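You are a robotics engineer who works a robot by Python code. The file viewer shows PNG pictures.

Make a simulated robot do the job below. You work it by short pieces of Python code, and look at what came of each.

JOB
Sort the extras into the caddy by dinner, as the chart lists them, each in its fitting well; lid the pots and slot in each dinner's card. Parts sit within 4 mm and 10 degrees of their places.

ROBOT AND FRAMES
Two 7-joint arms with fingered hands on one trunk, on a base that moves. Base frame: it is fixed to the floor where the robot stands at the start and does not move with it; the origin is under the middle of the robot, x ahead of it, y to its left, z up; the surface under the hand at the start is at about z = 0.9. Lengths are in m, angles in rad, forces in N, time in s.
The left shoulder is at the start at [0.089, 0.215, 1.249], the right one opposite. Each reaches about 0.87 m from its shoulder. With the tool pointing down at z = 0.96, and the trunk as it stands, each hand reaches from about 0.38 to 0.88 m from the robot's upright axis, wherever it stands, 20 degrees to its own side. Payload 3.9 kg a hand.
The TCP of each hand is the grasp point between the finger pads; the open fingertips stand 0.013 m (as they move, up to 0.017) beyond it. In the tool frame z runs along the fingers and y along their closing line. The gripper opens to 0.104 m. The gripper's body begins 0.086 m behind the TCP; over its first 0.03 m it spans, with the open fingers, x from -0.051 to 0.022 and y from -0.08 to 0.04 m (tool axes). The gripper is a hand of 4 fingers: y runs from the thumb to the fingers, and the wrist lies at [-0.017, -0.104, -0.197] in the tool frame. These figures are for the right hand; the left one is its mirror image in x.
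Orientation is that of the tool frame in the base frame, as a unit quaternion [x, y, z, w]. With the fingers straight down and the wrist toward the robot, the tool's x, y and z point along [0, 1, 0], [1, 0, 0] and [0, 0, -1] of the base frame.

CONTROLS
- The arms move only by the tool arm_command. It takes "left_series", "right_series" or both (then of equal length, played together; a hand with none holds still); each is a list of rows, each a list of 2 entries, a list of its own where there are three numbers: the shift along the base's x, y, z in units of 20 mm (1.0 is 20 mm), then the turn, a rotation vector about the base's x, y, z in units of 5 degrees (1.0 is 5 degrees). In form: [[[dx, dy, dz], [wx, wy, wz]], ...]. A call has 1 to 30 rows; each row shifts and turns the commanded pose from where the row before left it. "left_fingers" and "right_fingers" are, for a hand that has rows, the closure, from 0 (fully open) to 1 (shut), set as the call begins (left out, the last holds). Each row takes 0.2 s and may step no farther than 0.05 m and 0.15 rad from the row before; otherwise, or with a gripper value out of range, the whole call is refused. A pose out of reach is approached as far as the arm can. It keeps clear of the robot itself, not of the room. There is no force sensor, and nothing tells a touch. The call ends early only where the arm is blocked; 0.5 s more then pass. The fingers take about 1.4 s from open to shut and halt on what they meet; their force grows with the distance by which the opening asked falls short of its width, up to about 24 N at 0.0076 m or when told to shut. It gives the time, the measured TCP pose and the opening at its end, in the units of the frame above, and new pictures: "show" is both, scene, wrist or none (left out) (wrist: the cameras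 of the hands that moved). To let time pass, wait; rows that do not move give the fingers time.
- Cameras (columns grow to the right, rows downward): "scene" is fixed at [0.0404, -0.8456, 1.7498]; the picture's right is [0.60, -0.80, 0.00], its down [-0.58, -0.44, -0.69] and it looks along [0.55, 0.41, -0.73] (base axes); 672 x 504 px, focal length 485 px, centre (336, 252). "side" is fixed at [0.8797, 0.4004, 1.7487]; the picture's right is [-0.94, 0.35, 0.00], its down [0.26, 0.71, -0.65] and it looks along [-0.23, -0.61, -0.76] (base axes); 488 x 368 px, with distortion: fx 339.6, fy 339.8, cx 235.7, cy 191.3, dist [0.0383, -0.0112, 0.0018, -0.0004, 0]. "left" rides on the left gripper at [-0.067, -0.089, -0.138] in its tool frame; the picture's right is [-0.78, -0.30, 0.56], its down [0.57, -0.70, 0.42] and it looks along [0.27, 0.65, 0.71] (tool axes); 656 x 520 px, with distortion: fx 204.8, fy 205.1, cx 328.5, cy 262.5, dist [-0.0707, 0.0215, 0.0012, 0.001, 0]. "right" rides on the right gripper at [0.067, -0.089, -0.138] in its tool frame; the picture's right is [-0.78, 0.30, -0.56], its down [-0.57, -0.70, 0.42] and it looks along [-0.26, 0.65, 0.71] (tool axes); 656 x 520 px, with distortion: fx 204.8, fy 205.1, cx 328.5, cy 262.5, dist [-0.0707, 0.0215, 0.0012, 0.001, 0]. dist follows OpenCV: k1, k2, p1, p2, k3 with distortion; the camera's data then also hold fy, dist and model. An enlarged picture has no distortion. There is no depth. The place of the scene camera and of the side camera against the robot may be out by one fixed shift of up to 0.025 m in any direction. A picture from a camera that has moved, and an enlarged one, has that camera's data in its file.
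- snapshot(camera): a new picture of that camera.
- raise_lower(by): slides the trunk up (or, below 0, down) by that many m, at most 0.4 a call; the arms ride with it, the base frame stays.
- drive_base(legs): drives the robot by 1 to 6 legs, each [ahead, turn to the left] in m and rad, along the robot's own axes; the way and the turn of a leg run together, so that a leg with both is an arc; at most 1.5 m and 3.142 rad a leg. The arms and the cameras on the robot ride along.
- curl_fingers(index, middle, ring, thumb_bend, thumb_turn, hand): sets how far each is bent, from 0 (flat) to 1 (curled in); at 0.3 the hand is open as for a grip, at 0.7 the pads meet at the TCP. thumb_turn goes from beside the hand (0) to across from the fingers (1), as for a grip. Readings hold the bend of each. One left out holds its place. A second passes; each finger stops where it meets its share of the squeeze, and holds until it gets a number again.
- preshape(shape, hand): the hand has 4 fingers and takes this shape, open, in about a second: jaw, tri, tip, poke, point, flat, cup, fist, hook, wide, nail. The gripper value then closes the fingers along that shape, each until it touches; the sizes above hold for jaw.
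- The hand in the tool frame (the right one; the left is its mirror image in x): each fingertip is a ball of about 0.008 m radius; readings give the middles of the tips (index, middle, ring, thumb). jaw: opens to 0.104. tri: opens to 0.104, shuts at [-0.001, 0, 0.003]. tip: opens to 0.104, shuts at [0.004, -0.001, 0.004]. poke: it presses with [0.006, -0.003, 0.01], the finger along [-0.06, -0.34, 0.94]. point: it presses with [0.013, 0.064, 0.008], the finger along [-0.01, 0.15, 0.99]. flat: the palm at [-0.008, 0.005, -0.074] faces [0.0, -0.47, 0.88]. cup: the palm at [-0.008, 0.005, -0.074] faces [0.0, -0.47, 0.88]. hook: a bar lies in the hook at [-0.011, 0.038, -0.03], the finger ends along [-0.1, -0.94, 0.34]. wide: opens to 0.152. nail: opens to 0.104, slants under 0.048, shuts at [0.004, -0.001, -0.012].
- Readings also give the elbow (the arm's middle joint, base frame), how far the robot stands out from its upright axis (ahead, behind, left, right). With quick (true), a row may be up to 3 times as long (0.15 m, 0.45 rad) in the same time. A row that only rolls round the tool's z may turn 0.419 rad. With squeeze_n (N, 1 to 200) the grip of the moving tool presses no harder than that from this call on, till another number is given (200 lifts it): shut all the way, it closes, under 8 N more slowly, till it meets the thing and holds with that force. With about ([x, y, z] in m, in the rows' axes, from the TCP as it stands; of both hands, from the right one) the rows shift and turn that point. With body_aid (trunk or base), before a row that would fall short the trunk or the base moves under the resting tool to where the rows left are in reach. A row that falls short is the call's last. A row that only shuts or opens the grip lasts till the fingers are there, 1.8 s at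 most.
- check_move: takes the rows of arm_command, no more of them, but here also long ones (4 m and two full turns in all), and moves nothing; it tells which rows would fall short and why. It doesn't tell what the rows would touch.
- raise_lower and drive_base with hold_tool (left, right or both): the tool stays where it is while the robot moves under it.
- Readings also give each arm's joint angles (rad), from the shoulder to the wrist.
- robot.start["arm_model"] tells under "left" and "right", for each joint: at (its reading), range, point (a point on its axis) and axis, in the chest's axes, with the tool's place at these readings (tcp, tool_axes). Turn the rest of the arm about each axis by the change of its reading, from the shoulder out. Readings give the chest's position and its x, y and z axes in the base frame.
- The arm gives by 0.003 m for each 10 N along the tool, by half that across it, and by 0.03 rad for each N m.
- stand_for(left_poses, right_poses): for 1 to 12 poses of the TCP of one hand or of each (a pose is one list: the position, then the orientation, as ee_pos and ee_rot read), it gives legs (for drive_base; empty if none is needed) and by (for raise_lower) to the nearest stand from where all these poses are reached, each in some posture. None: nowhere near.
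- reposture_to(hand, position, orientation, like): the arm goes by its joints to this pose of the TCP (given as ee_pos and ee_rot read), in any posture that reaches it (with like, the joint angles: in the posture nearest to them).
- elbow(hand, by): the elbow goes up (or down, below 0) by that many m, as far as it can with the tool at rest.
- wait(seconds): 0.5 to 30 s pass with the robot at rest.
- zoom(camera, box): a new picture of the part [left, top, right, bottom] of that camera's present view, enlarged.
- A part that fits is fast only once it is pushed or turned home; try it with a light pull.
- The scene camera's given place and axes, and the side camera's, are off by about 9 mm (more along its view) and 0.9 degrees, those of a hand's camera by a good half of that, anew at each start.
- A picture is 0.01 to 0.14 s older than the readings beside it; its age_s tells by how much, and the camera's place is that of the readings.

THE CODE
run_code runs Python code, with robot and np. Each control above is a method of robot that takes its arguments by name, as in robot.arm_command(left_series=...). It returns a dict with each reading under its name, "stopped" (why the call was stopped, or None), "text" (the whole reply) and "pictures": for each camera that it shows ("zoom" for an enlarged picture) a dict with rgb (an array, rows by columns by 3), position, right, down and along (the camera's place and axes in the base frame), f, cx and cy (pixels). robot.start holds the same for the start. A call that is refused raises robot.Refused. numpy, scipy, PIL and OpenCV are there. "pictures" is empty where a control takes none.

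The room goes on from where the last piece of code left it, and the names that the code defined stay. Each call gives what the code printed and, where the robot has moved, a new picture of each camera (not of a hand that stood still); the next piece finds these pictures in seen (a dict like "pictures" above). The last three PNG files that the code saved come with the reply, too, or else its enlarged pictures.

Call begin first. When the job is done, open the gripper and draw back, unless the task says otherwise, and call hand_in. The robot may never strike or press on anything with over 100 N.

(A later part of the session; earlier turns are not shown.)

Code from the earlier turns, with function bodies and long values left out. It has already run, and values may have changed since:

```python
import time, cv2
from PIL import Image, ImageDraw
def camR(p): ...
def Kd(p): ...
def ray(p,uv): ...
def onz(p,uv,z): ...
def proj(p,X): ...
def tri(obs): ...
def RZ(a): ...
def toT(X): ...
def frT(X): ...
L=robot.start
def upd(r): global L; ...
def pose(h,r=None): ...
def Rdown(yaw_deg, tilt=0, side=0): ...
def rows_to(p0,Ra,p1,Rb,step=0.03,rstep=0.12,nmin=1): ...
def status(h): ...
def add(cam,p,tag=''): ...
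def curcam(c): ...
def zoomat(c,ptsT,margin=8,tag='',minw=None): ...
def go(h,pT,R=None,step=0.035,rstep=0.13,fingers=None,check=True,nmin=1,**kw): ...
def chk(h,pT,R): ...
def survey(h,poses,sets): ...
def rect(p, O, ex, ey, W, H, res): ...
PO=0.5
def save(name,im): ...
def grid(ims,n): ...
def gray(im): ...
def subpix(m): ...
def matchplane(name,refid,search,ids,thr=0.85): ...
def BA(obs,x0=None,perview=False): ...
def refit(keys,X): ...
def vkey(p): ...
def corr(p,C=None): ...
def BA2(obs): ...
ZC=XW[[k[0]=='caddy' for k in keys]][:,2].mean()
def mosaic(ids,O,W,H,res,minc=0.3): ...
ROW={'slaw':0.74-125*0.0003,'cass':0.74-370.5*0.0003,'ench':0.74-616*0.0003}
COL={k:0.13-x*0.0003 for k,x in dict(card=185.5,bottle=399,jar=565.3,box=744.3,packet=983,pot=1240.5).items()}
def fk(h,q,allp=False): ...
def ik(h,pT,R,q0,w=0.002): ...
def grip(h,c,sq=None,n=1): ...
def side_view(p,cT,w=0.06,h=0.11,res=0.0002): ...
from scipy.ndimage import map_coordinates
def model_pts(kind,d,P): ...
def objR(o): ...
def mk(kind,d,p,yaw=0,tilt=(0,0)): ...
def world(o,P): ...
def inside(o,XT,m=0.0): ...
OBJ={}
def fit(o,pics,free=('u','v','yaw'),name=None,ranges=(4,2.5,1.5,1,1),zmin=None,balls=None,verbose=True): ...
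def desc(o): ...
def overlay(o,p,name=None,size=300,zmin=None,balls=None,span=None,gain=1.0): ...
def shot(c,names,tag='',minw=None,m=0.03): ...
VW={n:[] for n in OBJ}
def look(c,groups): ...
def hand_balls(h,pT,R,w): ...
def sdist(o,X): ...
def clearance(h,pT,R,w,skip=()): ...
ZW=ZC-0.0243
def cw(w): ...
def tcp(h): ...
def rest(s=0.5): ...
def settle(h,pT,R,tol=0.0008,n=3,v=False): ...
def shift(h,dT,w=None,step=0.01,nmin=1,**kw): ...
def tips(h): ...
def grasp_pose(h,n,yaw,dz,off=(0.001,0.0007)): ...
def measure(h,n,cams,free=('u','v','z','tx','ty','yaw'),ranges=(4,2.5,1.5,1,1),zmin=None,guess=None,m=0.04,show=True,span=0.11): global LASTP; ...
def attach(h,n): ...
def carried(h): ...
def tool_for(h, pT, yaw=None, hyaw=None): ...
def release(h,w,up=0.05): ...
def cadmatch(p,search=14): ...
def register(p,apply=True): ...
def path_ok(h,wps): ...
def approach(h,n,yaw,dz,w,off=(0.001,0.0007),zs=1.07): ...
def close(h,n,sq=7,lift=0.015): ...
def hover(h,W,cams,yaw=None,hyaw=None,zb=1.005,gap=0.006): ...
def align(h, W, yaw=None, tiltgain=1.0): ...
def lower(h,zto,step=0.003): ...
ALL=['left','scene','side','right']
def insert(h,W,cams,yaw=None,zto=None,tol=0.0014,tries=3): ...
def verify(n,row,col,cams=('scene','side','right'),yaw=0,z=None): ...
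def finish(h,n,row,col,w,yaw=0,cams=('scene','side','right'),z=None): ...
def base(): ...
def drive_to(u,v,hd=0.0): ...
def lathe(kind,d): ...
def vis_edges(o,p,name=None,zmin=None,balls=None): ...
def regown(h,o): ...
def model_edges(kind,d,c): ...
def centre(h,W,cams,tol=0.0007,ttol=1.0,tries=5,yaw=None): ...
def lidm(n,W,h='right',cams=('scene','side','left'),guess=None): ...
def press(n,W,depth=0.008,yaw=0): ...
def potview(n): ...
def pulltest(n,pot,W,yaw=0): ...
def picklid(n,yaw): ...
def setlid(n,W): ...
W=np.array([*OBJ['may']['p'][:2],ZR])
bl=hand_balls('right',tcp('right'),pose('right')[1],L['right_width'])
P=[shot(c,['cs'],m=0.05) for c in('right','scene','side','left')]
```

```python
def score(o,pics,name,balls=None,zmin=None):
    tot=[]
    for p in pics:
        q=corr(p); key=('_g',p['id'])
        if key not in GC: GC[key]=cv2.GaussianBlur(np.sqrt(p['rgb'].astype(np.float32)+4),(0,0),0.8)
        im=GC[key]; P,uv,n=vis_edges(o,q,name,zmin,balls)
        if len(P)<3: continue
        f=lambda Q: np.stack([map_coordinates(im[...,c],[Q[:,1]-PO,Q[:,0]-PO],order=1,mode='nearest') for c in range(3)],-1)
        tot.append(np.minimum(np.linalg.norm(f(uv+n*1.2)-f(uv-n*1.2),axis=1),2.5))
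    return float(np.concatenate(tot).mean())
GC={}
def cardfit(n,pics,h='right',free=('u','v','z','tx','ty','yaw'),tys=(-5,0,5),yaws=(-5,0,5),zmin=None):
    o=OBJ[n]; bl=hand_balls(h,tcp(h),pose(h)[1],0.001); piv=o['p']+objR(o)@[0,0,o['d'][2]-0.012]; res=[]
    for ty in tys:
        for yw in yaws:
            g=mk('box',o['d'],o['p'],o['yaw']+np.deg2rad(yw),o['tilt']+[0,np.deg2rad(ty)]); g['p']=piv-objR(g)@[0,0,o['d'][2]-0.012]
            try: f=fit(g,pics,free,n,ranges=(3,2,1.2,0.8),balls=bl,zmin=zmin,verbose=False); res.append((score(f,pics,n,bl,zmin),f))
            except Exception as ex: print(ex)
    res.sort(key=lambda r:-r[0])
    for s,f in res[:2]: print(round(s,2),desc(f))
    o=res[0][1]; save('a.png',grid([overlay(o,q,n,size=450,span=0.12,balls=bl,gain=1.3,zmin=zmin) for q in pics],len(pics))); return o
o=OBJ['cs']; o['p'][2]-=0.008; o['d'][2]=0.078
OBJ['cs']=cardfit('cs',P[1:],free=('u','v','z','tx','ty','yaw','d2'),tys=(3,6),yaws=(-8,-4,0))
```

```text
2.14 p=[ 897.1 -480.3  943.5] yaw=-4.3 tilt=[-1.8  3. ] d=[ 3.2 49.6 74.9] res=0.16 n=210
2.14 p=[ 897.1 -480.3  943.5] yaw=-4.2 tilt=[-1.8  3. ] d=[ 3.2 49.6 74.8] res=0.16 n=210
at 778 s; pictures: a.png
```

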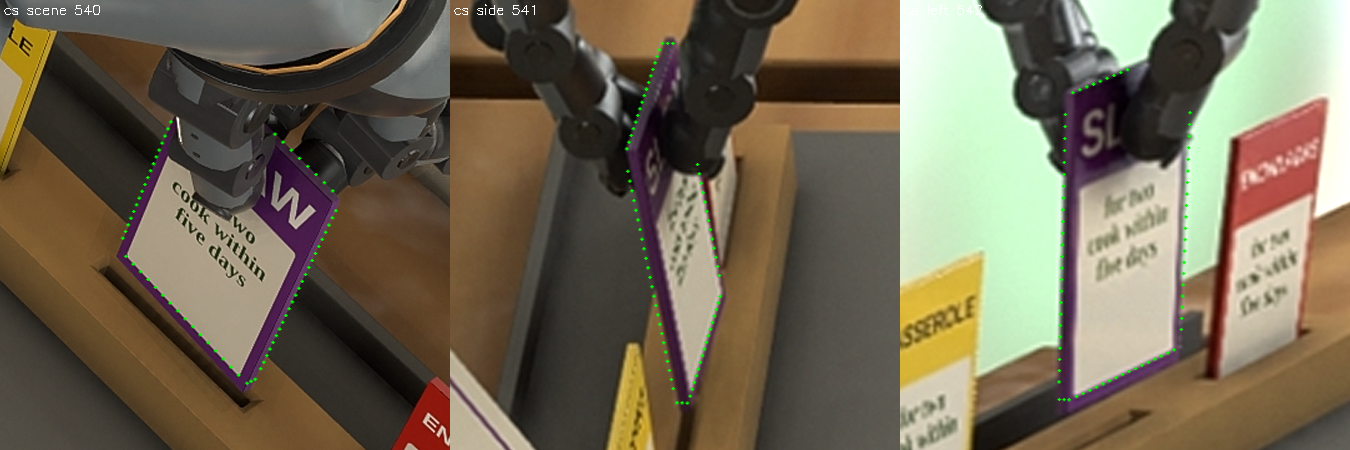

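```python
o=OBJ['cs']; Ro=objR(o); ims=[]
for p in (P[1],P[3],P[0]):
    im,ok=rect(corr(p),o['p']+Ro@[-0.0016,0.035,0.085],-Ro[:,1],-Ro[:,2],560,800,0.000125)
    im=np.clip(im*1.3,0,255).astype(np.uint8)
    for k in range(0,800,40): im[k,::4]=(0,255,0)
    for k in range(0,560,40): im[::4,k]=(0,255,0)
    ims.append(im)
save('a.png',np.hstack(ims))
```

```text
at 778 s; pictures: a.png
```

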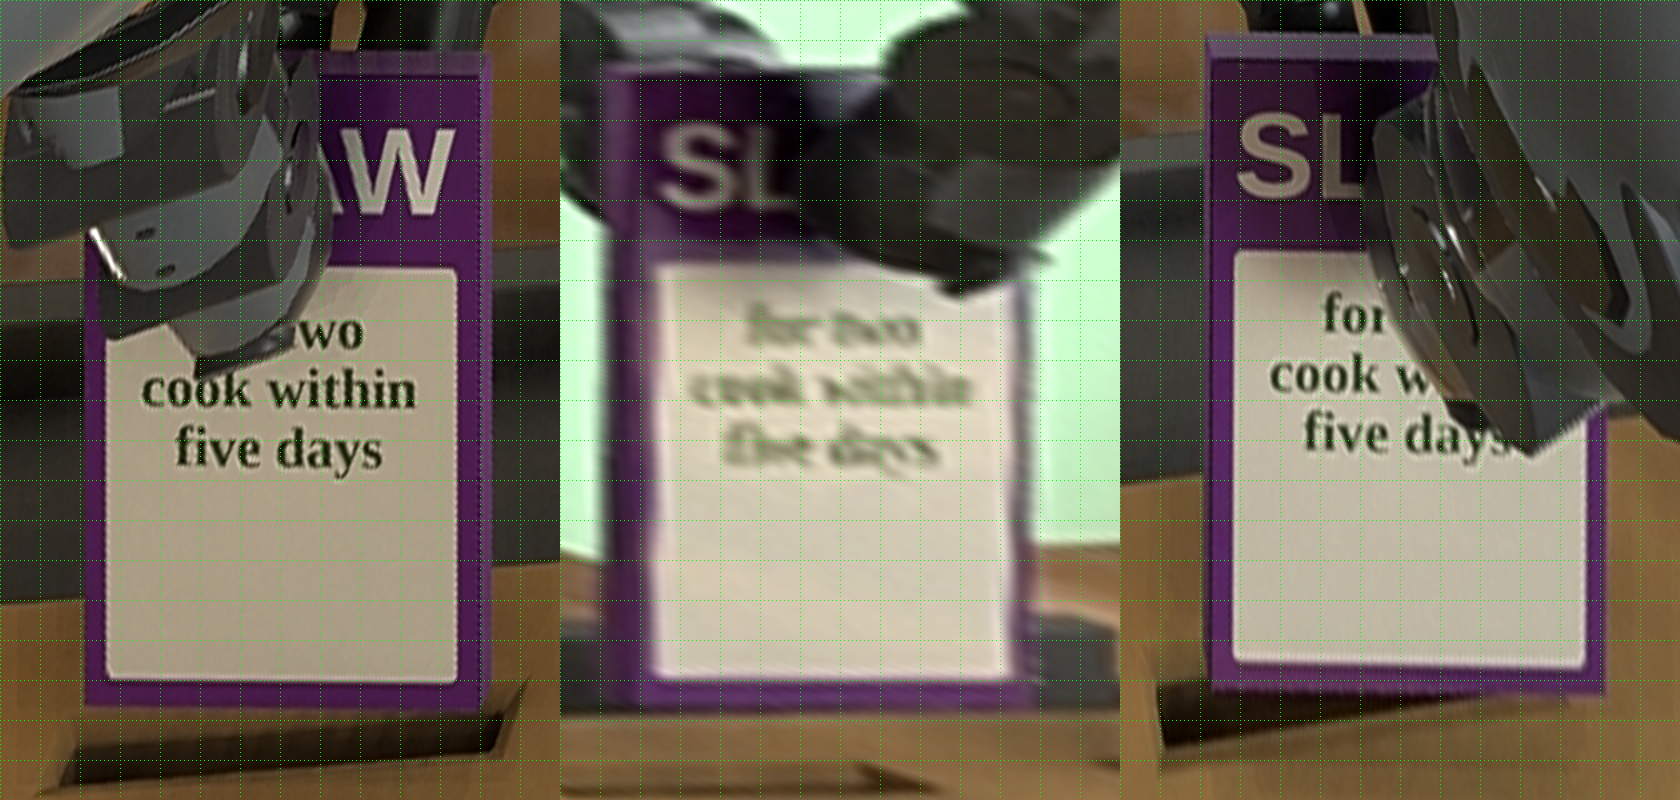

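```python
_me4=model_edges
def model_edges(kind,d,c):
    P,T=_me4(kind,d,c)
    if kind=='box' and d[0]<0.005 and c[0]<-0.12*np.linalg.norm(c):
        hy=0.02195/(d[1]/2); z0=0.00325/d[2]*2-1; z1=0.0551/d[2]*2-1; A=[];B=[]
        for s in np.linspace(-0.9,0.9,16):
            for z in(z0,z1): A.append([-1,s*hy,z]);B.append([0,1,0])
            for y in(-hy,hy): A.append([-1,y,(z0+z1)/2+s*(z1-z0)/2]);B.append([0,0,1])
        P=np.vstack([P,A]);T=np.vstack([T,B])
    return P,T
CD=np.array([0.0032,0.0495,0.0791])
o=OBJ['cs']; o['p']=o['p']-objR(o)@[0,0,0.0035]; o['d']=CD.copy()
OBJ['cs']=cardfit('cs',P[1:],tys=(0,),yaws=(0,)); attach('right','cs')
for n in('cc','ce'): OBJ[n]['p'][2]+=0.07-CD[2]; OBJ[n]['d']=CD.copy()
def cardhover(n,row,cams=ALL,gap=0.007):
    h='right'; W=np.array([ROW[row],COL['card'],ZC]); p,R=tool_for(h,W+[0,0,gap],yaw=0); cur=tcp(h); z=p[2]-ZC-gap+1.012
    wps=[([cur[0],cur[1],z],pose(h)[1]),([0.72,cur[1],z],R),([min(p[0],0.7),-0.1,z],R),([p[0],p[1],z],R),(p+[0,0,0.015],R)]
    path_ok(h,wps+[(p-[0,0,0.03],R)])
    for pT,Rr in wps:
        r=go(h,pT,Rr,step=0.025,rstep=0.1)
        if r['stopped']: raise RuntimeError(r['stopped'])
    rest(); go(h,p,R,step=0.008); rest(); status(h); carried(h); print('pred',desc(OBJ[n]))
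    regown(h,OBJ[n]); pics=[shot(c,[OBJ[n]],m=0.04) for c in cams]
    OBJ[n]=cardfit(n,pics,tys=(-2,0,2),yaws=(-2,2)); attach(h,n); print('hover offset',((OBJ[n]['p']-W)*1000).round(1)); return W
W=cardhover('cs','slaw')
```

```text
2.19 p=[ 897.1 -480.4  939.9] yaw=-4.3 tilt=[-1.7  2.7] d=[ 3.2 49.5 79.1] res=0.18 n=388
right T [0.7085 0.0763 1.0123] ypr [ 5.  -2.7  1.4] w 0.0 q [ 1.72 -0.03 -1.52  1.21  0.99 -1.27  1.64] elb [ 0.5  -0.29  1.25]
pred p=[703.9  74.7 942. ] yaw=-0.1 tilt=[-0.1  0.4] d=[ 3.2 49.5 79.1] res=0.00 n=0
reg left 22 seen shift [-0.02  1.5 ]
reg right 4 seen shift [-1.15  0.24]
2.25 p=[700.8  74.5 944.9] yaw=0.1 tilt=[1. 4.] d=[ 3.2 49.5 79.1] res=0.13 n=424
2.25 p=[700.8  74.5 944.9] yaw=0.1 tilt=[1. 4.] d=[ 3.2 49.5 79.1] res=0.14 n=424
hover offset [-1.7  0.1  9.7]
at 790 s; pictures: scene, right, side, a.png
```

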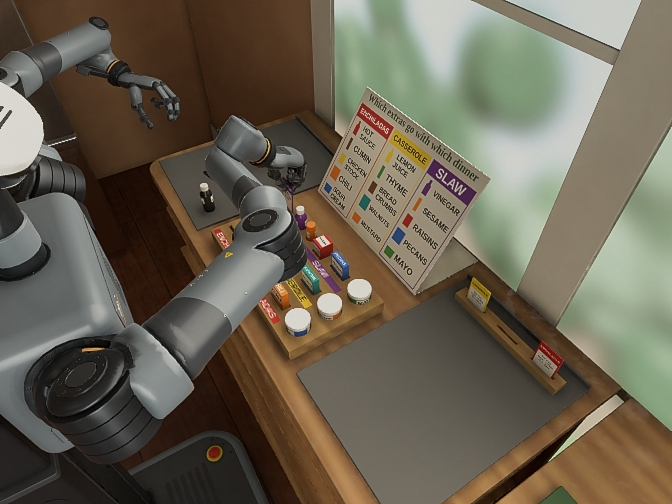

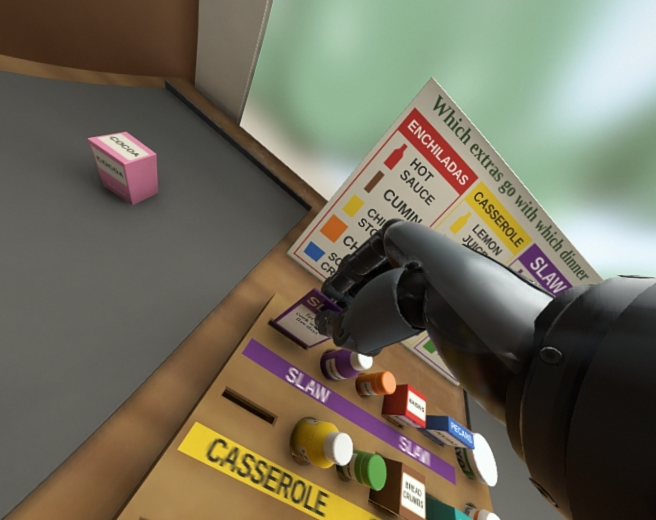

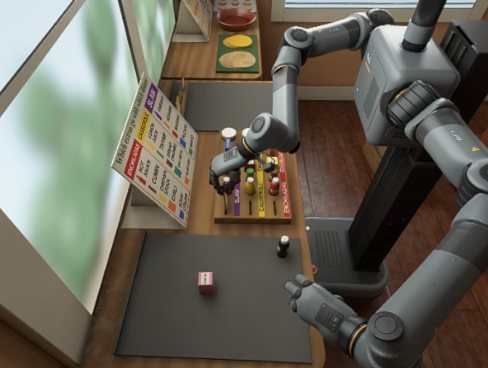

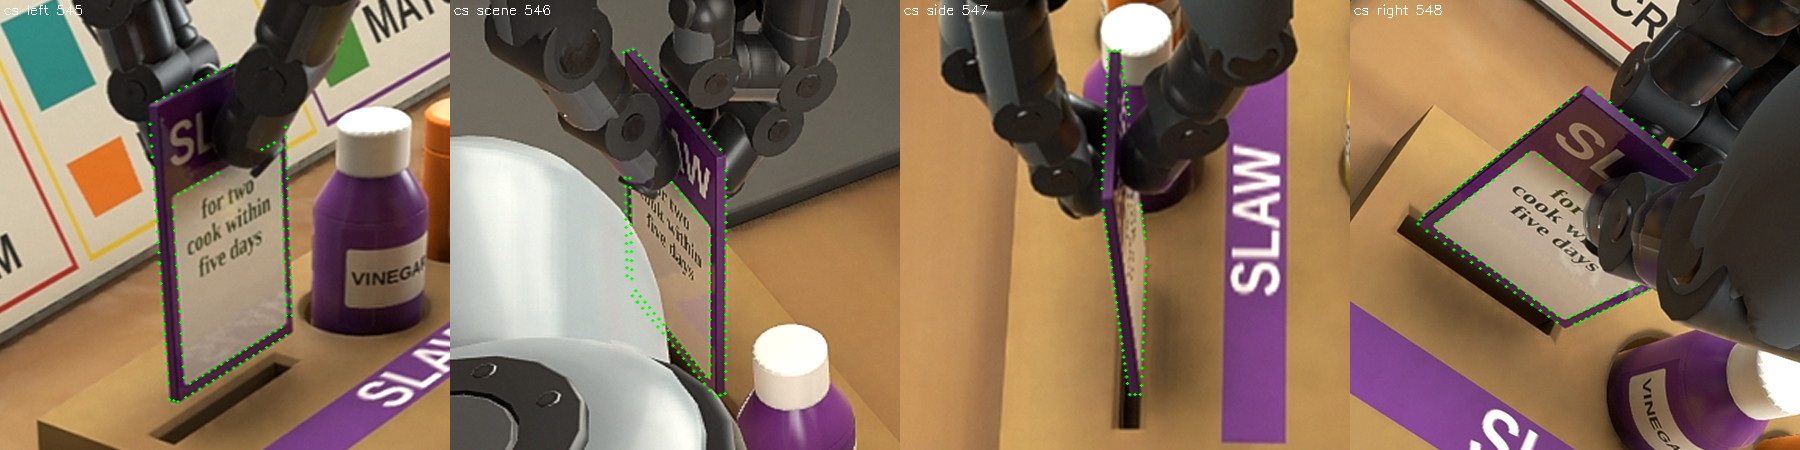

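```python
def cardcentre(n,W,cams=ALL,tries=4):
    h='right'
    for i in range(tries):
        o=OBJ[n]; e=o['p'][:2]-W[:2]
        if abs(e[0])<0.0008 and abs(e[1])<0.0012 and np.rad2deg(np.linalg.norm(o['tilt']))<1.5 and abs(np.rad2deg(o['yaw']))<1.0: return True
        align(h,W,0)
        if OBJ[n]['p'][2]-ZC>0.006: shift(h,[0,0,ZC+0.004-OBJ[n]['p'][2]]); rest(); carried(h)
        regown(h,OBJ[n]); pics=[shot(c,[OBJ[n]],m=0.04) for c in cams]
        OBJ[n]=cardfit(n,pics,tys=(-1.5,1.5),yaws=(0,)); attach(h,n); print('offset',((OBJ[n]['p']-W)*1000).round(1),tips(h))
    return False
print(cardcentre('cs',W)); status('right')
```

```text
reg right 4 seen shift [-2.27  1.34]
2.28 p=[702.7  75.  940. ] yaw=-1.4 tilt=[ 0.1 -0.4] d=[ 3.2 49.5 79.1] res=0.12 n=445
2.28 p=[702.7  75.  940. ] yaw=-1.4 tilt=[ 0.1 -0.4] d=[ 3.2 49.5 79.1] res=0.12 n=445
offset [0.2 0.6 4.8] [[6.8, 6.0, 3.5], [-10.9, 3.6, 4.1], [-30.3, -5.3, -63.8], [-0.3, -10.3, 2.2]]
reg right 5 seen shift [0.99 0.38]
2.23 p=[703.3  74.4 940. ] yaw=0.1 tilt=[ 0.2 -0.4] d=[ 3.2 49.5 79.1] res=0.12 n=431
2.23 p=[703.3  74.4 940. ] yaw=0.1 tilt=[ 0.2 -0.4] d=[ 3.2 49.5 79.1] res=0.12 n=431
offset [0.8 0.1 4.8] [[6.8, 6.0, 3.5], [-10.9, 3.6, 4.1], [-30.3, -5.3, -63.8], [-0.3, -10.3, 2.2]]
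reg right 5 seen shift [0.5  0.05]
2.27 p=[703.1  73.8 940.7] yaw=0.1 tilt=[-0.3 -0.1] d=[ 3.2 49.5 79.1] res=0.12 n=444
2.27 p=[703.1  73.8 940.7] yaw=0.1 tilt=[-0.3 -0.1] d=[ 3.2 49.5 79.1] res=0.12 n=444
offset [ 0.6 -0.6  5.5] [[6.8, 6.0, 3.5], [-10.9, 3.6, 4.1], [-30.3, -5.3, -63.8], [-0.3, -10.3, 2.2]]
True
right T [0.7056 0.0755 1.009 ] ypr [ 6.7 -6.1 -0.4] w 0.0 q [ 1.78 -0.03 -1.6   1.25  0.99 -1.24  1.7 ] elb [ 0.5  -0.29  1.26]
at 794 s; pictures: scene, right, side, a.png
```

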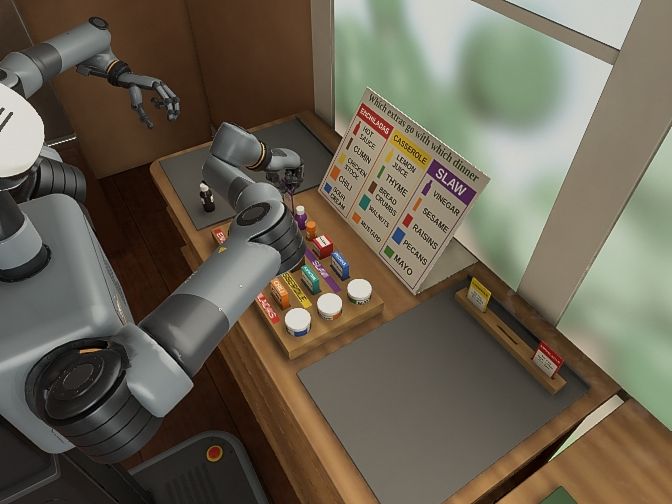

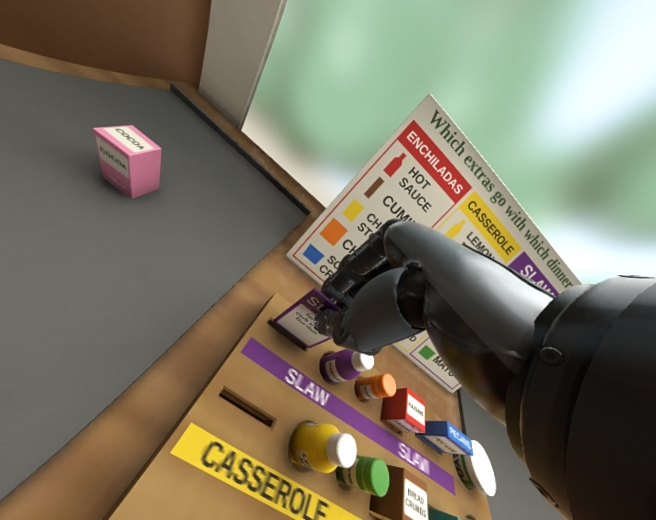

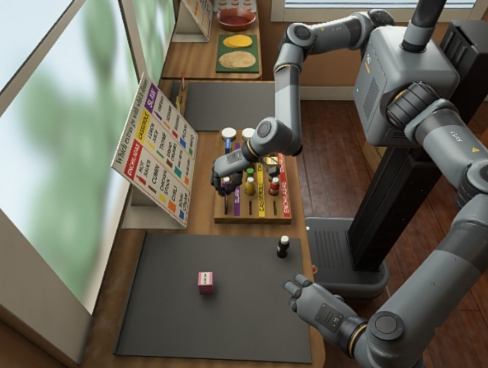

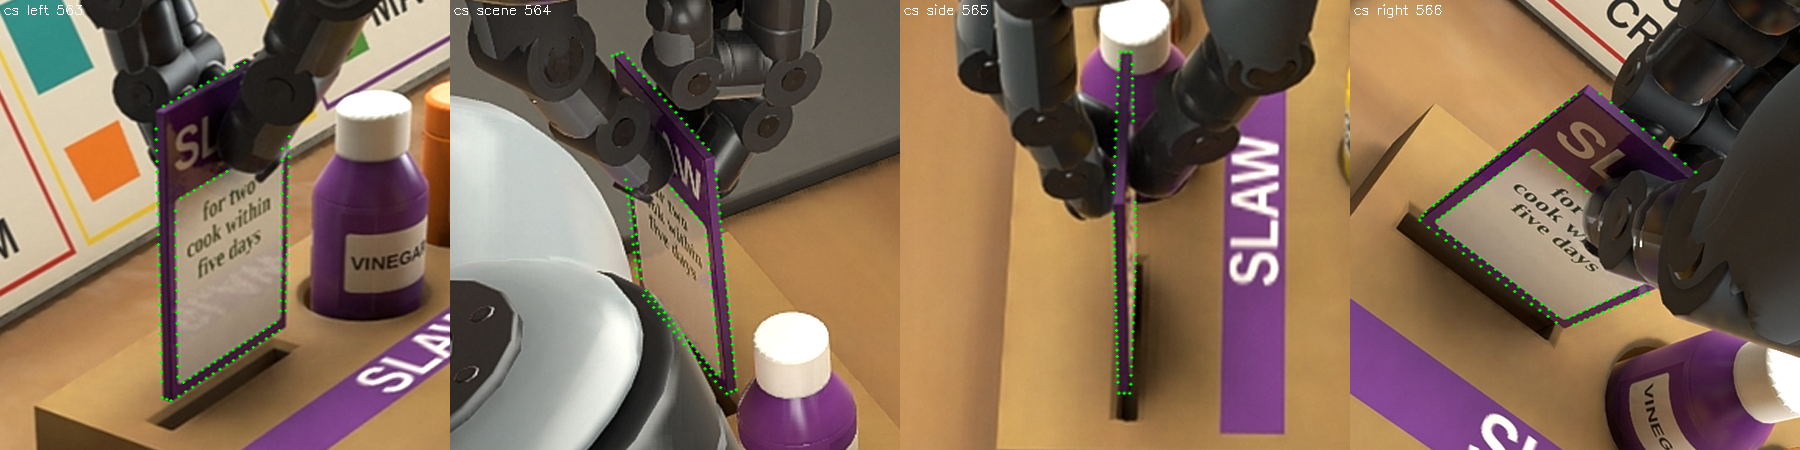

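```python
def cardinsert(n,W,cams=('left','side','scene')):
    h='right'
    lower(h,ZC-0.006,step=0.002); pics=[shot(c,[OBJ[n]],m=0.04) for c in cams]
    OBJ[n]=cardfit(n,pics,tys=(0,),yaws=(0,),zmin=ZC+0.001); attach(h,n)
    if OBJ[n]['p'][2]>ZC-0.003: raise RuntimeError('card not entered')
    lower(h,ZW+0.0005,step=0.003); pics=[shot(c,[OBJ[n]],m=0.04) for c in cams]
    OBJ[n]=cardfit(n,pics,tys=(0,),yaws=(0,),zmin=ZC+0.001); attach(h,n); print('above floor',round((OBJ[n]['p'][2]-ZW)*1000,1))
print(clearance('right',tcp('right')-[0,0,0.03],pose('right')[1],0.02,['cs']))
cardinsert('cs',W)
```

```text
[(23.8, 'vin'), (50.0, 'lem')]
lowered -12.9 of -11.5 w 0.0 [[6.8, 6.0, 3.5], [-10.6, 4.7, 5.3], [-30.3, -5.3, -63.8], [-0.3, -10.3, 2.2]]
2.23 p=[702.2  73.8 928.6] yaw=-0.2 tilt=[-0.1  0.2] d=[ 3.2 49.5 79.1] res=0.12 n=225
lowered -16.5 of -17.2 w 0.0 [[6.8, 6.0, 3.5], [-10.6, 4.7, 5.3], [-30.3, -5.3, -63.8], [-0.3, -10.3, 2.2]]
2.16 p=[701.7  74.2 911.7] yaw=-0.0 tilt=[ 0.1 -0.4] d=[ 3.2 49.5 79.1] res=0.14 n=171
above floor 0.8
at 798 s; pictures: scene, right, side, a.png
```

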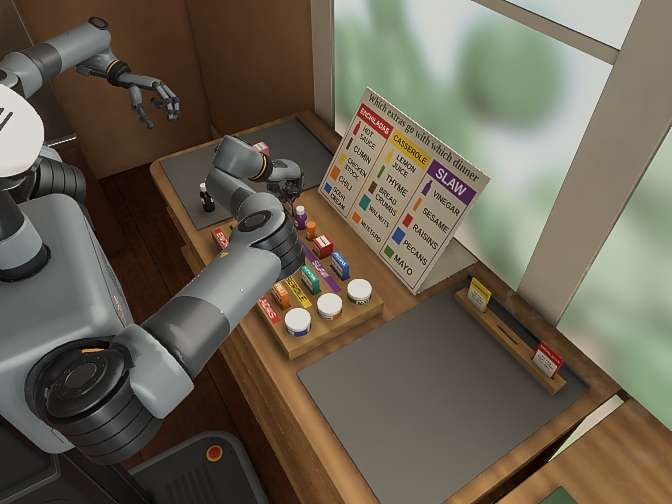

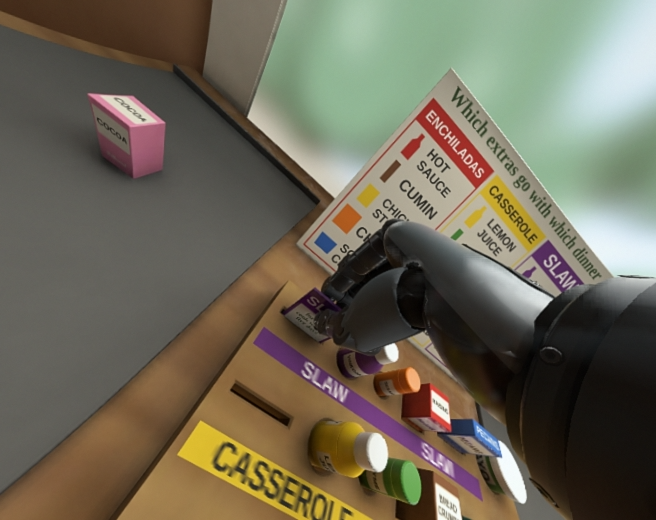

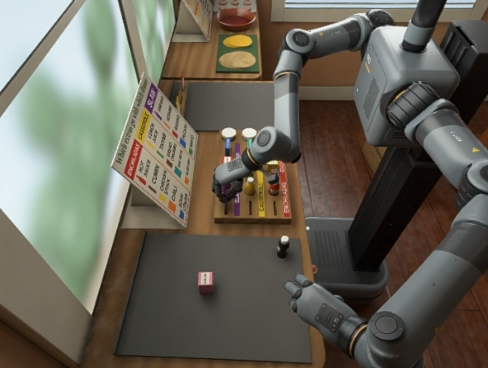

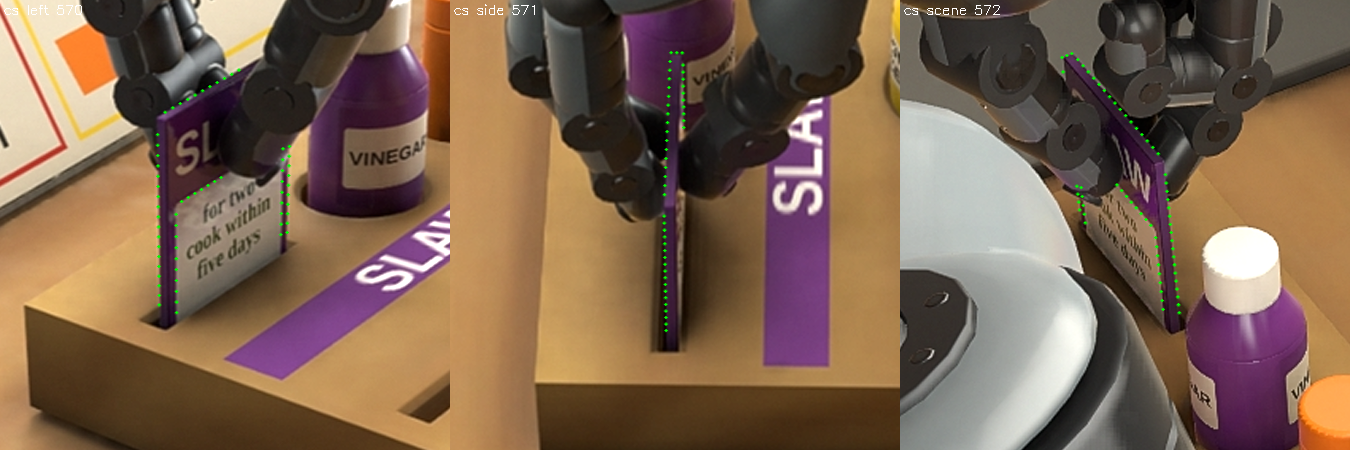

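```python
def cardverify(n,row,cams=('left','side','scene')):
    g=mk('box',CD,[ROW[row],COL['card'],ZW]); OBJ[n]=g; pics=[shot(c,[g],m=0.04) for c in cams]
    OBJ[n]=cardfit(n,pics,tys=(-2,0,2),yaws=(0,),zmin=ZC+0.001); print('VERIFY',n,((OBJ[n]['p']-g['p'])*1000).round(1))
    save('v.png',grid([overlay(OBJ[n],p,n,size=350,span=0.12,zmin=ZC+0.001) for p in pics],len(pics)))
def pickcard(n):
    go('right',[0.7,-0.05,1.07],Rdown(0)); go('right',[0.73,OBJ[n]['p'][1],1.07],Rdown(0))
    OBJ[n]['p'][0]+=0.0012; approach('right',n,0.7,0.011,0.024,off=(0.001,-0.001),zs=1.05); OBJ[n]['p'][0]-=0.0012; status('right')
    close('right',n,sq=7,lift=0.03); print(tips('right'))
    OBJ[n]=cardfit(n,[shot(c,[n],m=0.05) for c in('scene','side','left')],tys=(-2,2,6),yaws=(-5,0)); attach('right',n)
release('right',0.022,up=0.07); cardverify('cs','slaw')
pickcard('cc')
```

```text
open 0.0226
2.0 p=[704.   72.2 911.4] yaw=-0.4 tilt=[-1.  -1.8] d=[ 3.2 49.5 79.1] res=0.14 n=206
2.0 p=[703.7  72.5 911.4] yaw=-0.7 tilt=[-0.9 -1.6] d=[ 3.2 49.5 79.1] res=0.15 n=207
VERIFY cs [ 1.5 -2.1  0.5]
cc clear [(118.7, 'ce'), (189.4, 'l1')]
grasp err [ 1.4 -0.4 -0.3] w 0.0239
right T [ 0.9012 -0.3866  0.9772] ypr [ 0.5 -0.2  0. ] w 0.0239 q [ 1.44  0.89 -1.58  1.37  1.13 -0.82  1.01] elb [ 0.49 -0.56  1.25]
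closed 0.0 [[6.8, 5.6, 4.7], [-10.7, 6.9, 2.1], [-30.1, -5.1, -63.4], [0.6, -10.0, 2.9]]
lifted 0.0
[[6.8, 5.6, 4.7], [-10.7, 6.9, 2.1], [-30.1, -5.1, -63.4], [0.6, -10.0, 2.9]]
2.32 p=[ 897.9 -390.3  940.2] yaw=0.9 tilt=[-1.   0.1] d=[ 3.2 49.5 79.1] res=0.18 n=371
2.32 p=[ 897.9 -390.3  940.2] yaw=1.0 tilt=[-1.1  0.2] d=[ 3.2 49.5 79.1] res=0.18 n=339
at 817 s; pictures: scene, right, side, v.png, a.png
```

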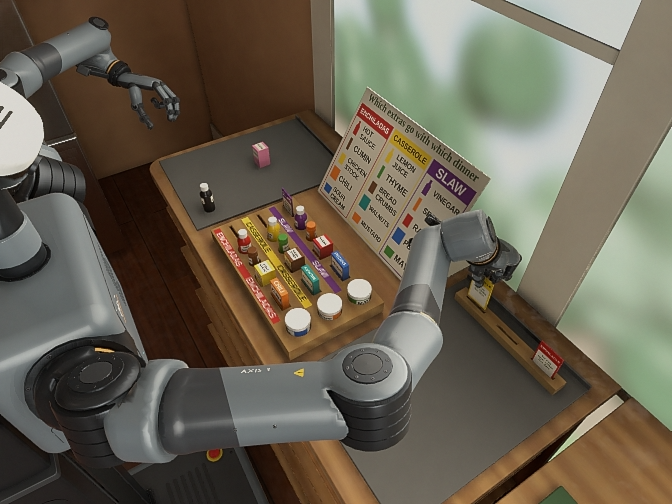

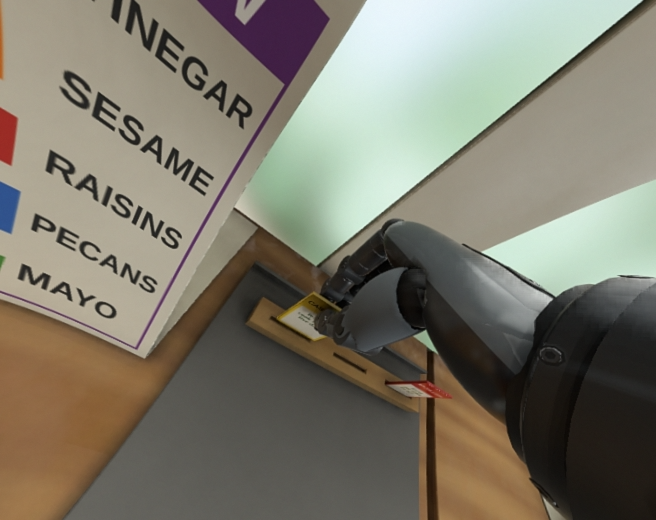

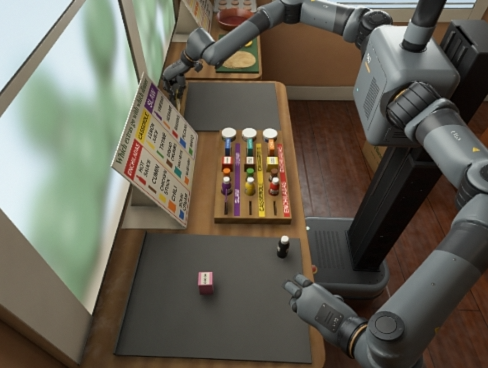

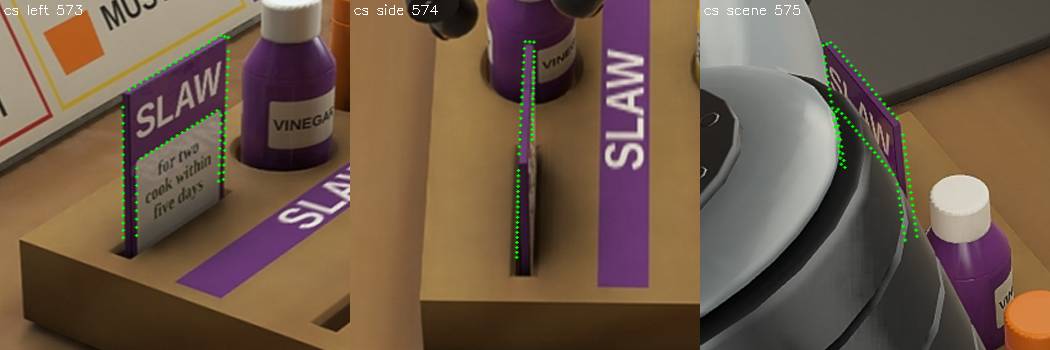

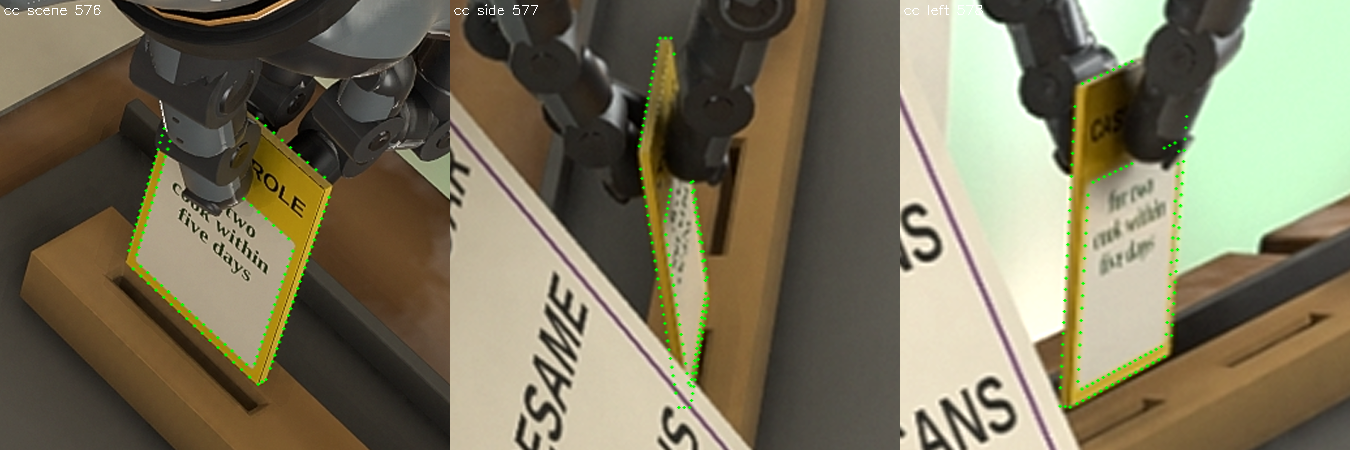

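```python
C3=['left','side','right']
W=cardhover('cc','cass',cams=C3); print(cardcentre('cc',W,cams=C3)); status('right')
print(clearance('right',tcp('right')-[0,0,0.03],pose('right')[1],0.02,['cc']))
```

```text
right T [0.6348 0.0764 1.0097] ypr [-0.5  0.1  0.9] w 0.0 q [ 1.81 -0.03 -1.55  1.4   1.11 -1.39  1.88] elb [ 0.5  -0.29  1.27]
pred p=[629.7  73.9 942.4] yaw=-0.1 tilt=[-0.2  0.3] d=[ 3.2 49.5 79.1] res=0.00 n=0
reg right 8 seen shift [-0.72  1.54]
2.3 p=[628.4  76.4 943.2] yaw=0.3 tilt=[1.1 3.4] d=[ 3.2 49.5 79.1] res=0.10 n=317
2.3 p=[628.4  76.4 943.2] yaw=0.3 tilt=[1.1 3.4] d=[ 3.2 49.5 79.1] res=0.11 n=317
hover offset [-0.4  2.   8. ]
reg right 8 seen shift [-1.13  1.36]
2.3 p=[628.9  74.4 938.6] yaw=-0.3 tilt=[-0.2  0.1] d=[ 3.2 49.5 79.1] res=0.12 n=319
2.3 p=[628.9  74.4 938.6] yaw=-0.3 tilt=[-0.2  0.1] d=[ 3.2 49.5 79.1] res=0.11 n=317
offset [0.  0.1 3.4] [[6.8, 5.6, 4.7], [-10.7, 6.2, 4.1], [-30.1, -5.1, -63.4], [0.7, -9.8, 3.3]]
True
right T [0.6315 0.0762 1.0056] ypr [-0.9 -3.5 -0.4] w 0.0 q [ 1.89 -0.04 -1.61  1.42  1.13 -1.38  1.95] elb [ 0.49 -0.28  1.28]
[(21.3, 'lem'), (25.9, 'cs')]
at 830 s; pictures: scene, right, side, a.png
```

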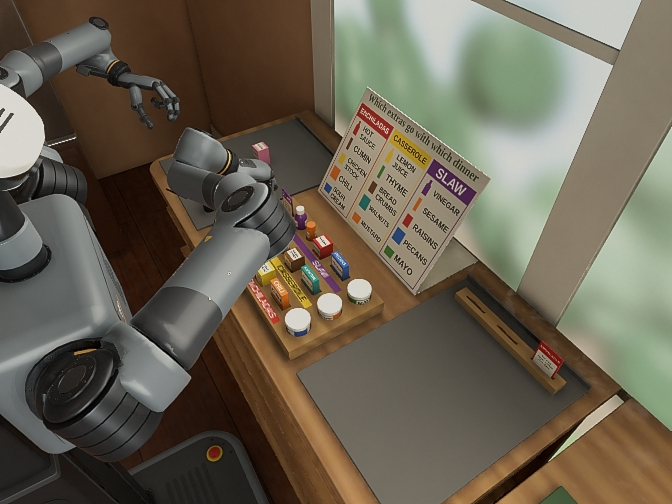

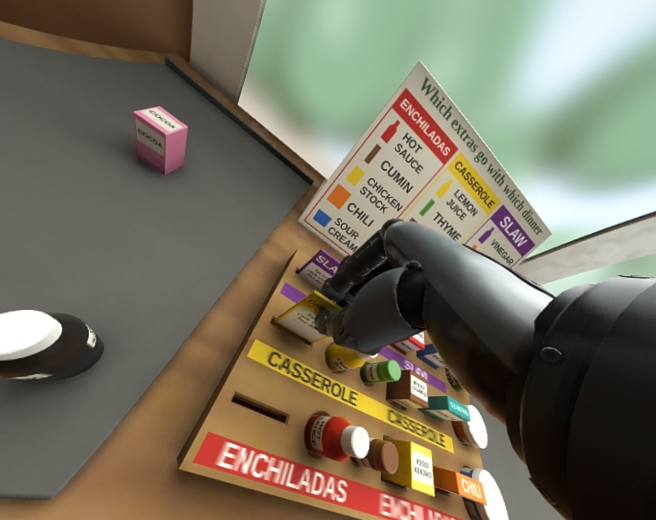

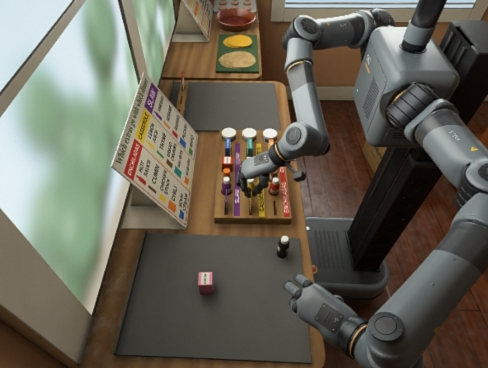

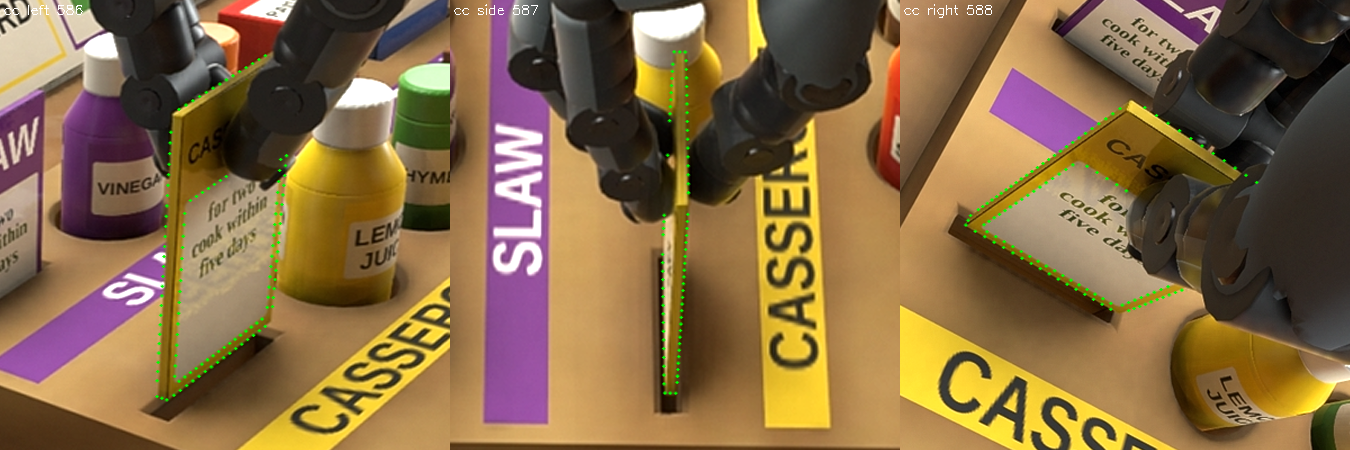

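```python
cardinsert('cc',W,cams=('left','side'))
if OBJ['cc']['p'][2]-ZW>0.0035: raise RuntimeError('high')
release('right',0.022,up=0.07); cardverify('cc','cass',cams=('left','side'))
pickcard('ce')
```

```text
lowered -8.0 of -9.4 w 0.0 [[6.8, 5.6, 4.7], [-10.7, 6.2, 4.1], [-30.1, -5.1, -63.4], [0.7, -9.8, 3.3]]
2.21 p=[629.1  74.1 930.2] yaw=-0.2 tilt=[-0.1  0.1] d=[ 3.2 49.5 79.1] res=0.13 n=146
lowered -19.8 of -18.7 w 0.0 [[6.8, 5.6, 4.7], [-10.7, 6.2, 4.1], [-30.1, -5.1, -63.4], [-0.6, -9.3, 1.8]]
2.24 p=[628.5  74.9 911. ] yaw=-0.4 tilt=[0.7 0.2] d=[ 3.2 49.5 79.1] res=0.13 n=112
above floor 0.1
open 0.0226
1.64 p=[630.5  74.1 913.1] yaw=0.4 tilt=[1.  0.5] d=[ 3.2 49.5 79.1] res=0.15 n=107
1.52 p=[628.6  67.3 913.8] yaw=-2.5 tilt=[-3.1  1.8] d=[ 3.2 49.5 79.1] res=0.16 n=117
VERIFY cc [ 1.7 -0.3  2.2]
ce clear [(329.9, 'l1'), (333.4, 'may')]
grasp err [0.6 1.3 0.4] w 0.0244
right T [ 0.9036 -0.568   0.9765] ypr [ 0.8 -0.1 -0.5] w 0.0244 q [ 1.44  1.09 -1.68  1.21  1.52 -0.64  0.51] elb [ 0.45 -0.61  1.26]
closed 0.0002 [[7.0, 6.3, 3.6], [-11.6, 5.8, 3.5], [-30.2, -4.6, -64.1], [0.4, -7.8, 2.5]]
lifted 0.0002
[[7.0, 6.3, 3.6], [-11.6, 5.8, 3.5], [-30.2, -4.6, -64.1], [0.4, -7.8, 2.5]]
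2.35 p=[ 899.2 -569.2  941.2] yaw=-0.4 tilt=[-0.4 -0.1] d=[ 3.2 49.5 79.1] res=0.22 n=381
2.35 p=[ 899.2 -569.2  941.2] yaw=-0.4 tilt=[-0.4 -0. ] d=[ 3.2 49.5 79.1] res=0.21 n=381
at 856 s; pictures: scene, right, side, v.png, a.png
```

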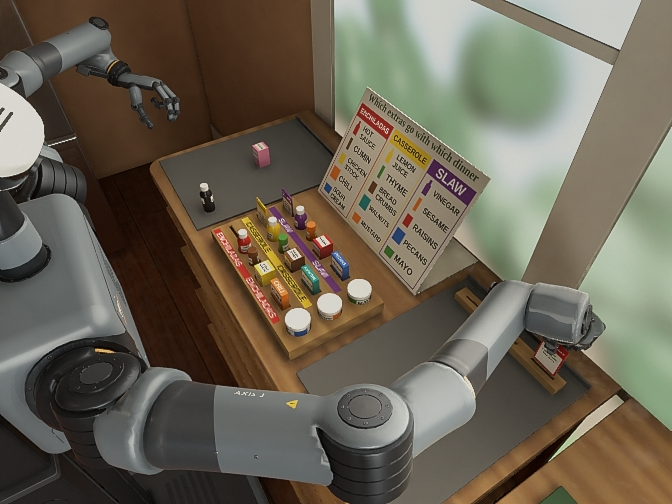

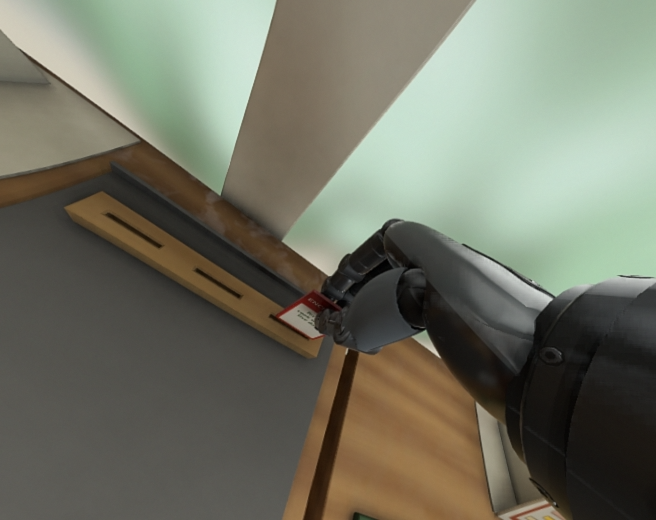

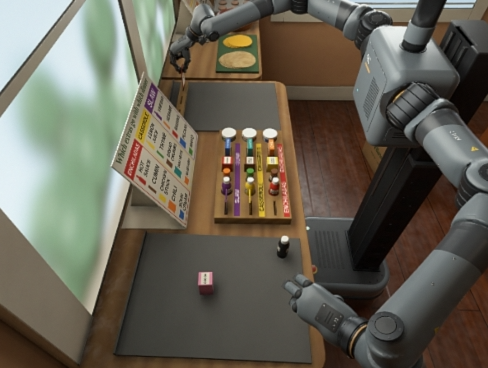

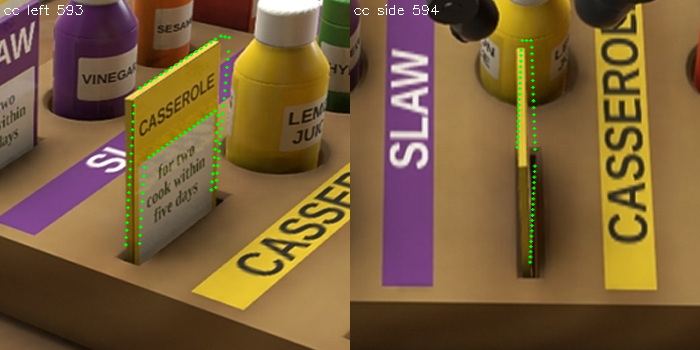

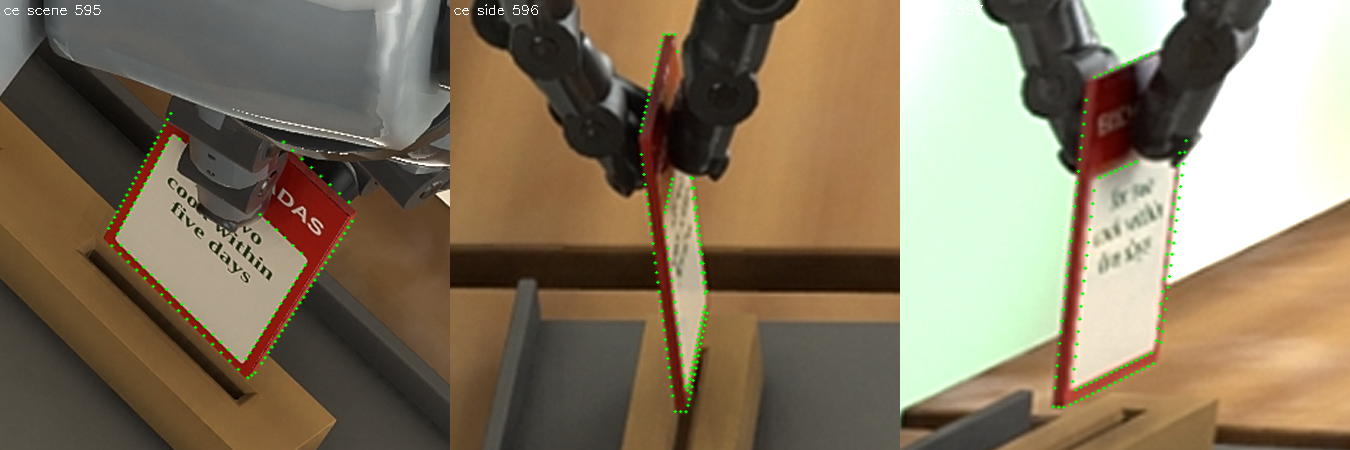

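```python
g=mk('box',CD,[ROW['cass']-0.001,COL['card'],ZW],0,(0,0.07)); OBJ['cc']=g
OBJ['cc']=cardfit('cc',[shot(c,[g],m=0.04) for c in('left','side','scene')],tys=(-2,0,2),yaws=(0,),zmin=ZC+0.001)
save('v.png',np.array(Image.open('a.png')))
W=cardhover('ce','ench',cams=C3); print(cardcentre('ce',W,cams=C3)); status('right')
print(clearance('right',tcp('right')-[0,0,0.03],pose('right')[1],0.02,['ce']))
```

```text
2.23 p=[629.2  74.3 911.8] yaw=0.2 tilt=[-0.2  2.9] d=[ 3.2 49.5 79.1] res=0.18 n=224
2.23 p=[629.2  74.3 911.8] yaw=0.2 tilt=[-0.2  2.9] d=[ 3.2 49.5 79.1] res=0.17 n=224
right T [0.558  0.0748 1.0095] ypr [ 1.1  0.  -0.3] w 0.0002 q [ 1.8  -0.03 -1.5   1.61  1.07 -1.54  2.02] elb [ 0.5  -0.29  1.27]
pred p=[554.6  73.3 942.7] yaw=-0.1 tilt=[-0.1  0.1] d=[ 3.2 49.5 79.1] res=0.00 n=0
reg right 4 seen shift [-1.55  1.57]
2.3 p=[553.1  75.3 942.8] yaw=-0.0 tilt=[1.1 2.8] d=[ 3.2 49.5 79.1] res=0.12 n=309
2.3 p=[553.1  75.3 942.8] yaw=-0.0 tilt=[1.1 2.8] d=[ 3.2 49.5 79.1] res=0.11 n=309
hover offset [-2.1  1.   7.6]
reg right 3 seen shift [-0.56  1.28]
2.21 p=[556.3  73.8 938.8] yaw=0.0 tilt=[-0.1 -0.9] d=[ 3.2 49.5 79.1] res=0.15 n=297
1.24 p=[551.9  75.6 937.6] yaw=-1.0 tilt=[1.4 2.6] d=[ 3.2 49.5 79.1] res=0.21 n=201
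offset [ 1.1 -0.6  3.6] [[7.0, 6.3, 3.6], [-11.6, 5.8, 3.5], [-29.8, -4.2, -63.3], [0.2, -9.3, 3.2]]
reg right 4 seen shift [-0.96  0.54]
2.22 p=[554.7  74.2 938.4] yaw=0.0 tilt=[-0.2  0.3] d=[ 3.2 49.5 79.1] res=0.11 n=302
2.22 p=[554.7  74.2 938.4] yaw=0.0 tilt=[-0.2  0.3] d=[ 3.2 49.5 79.1] res=0.11 n=302
offset [-0.5 -0.2  3.2] [[7.0, 6.3, 3.6], [-11.6, 5.8, 3.5], [-29.8, -4.2, -63.3], [0.2, -9.3, 3.2]]
True
right T [0.557  0.0755 1.0053] ypr [ 1.8 -1.9 -0.9] w 0.0002 q [ 1.92 -0.04 -1.59  1.62  1.15 -1.44  2.08] elb [ 0.49 -0.27  1.3 ]
[(21.8, 'hot'), (30.6, 'cc')]
at 873 s; pictures: scene, right, side, v.png, a.png
```

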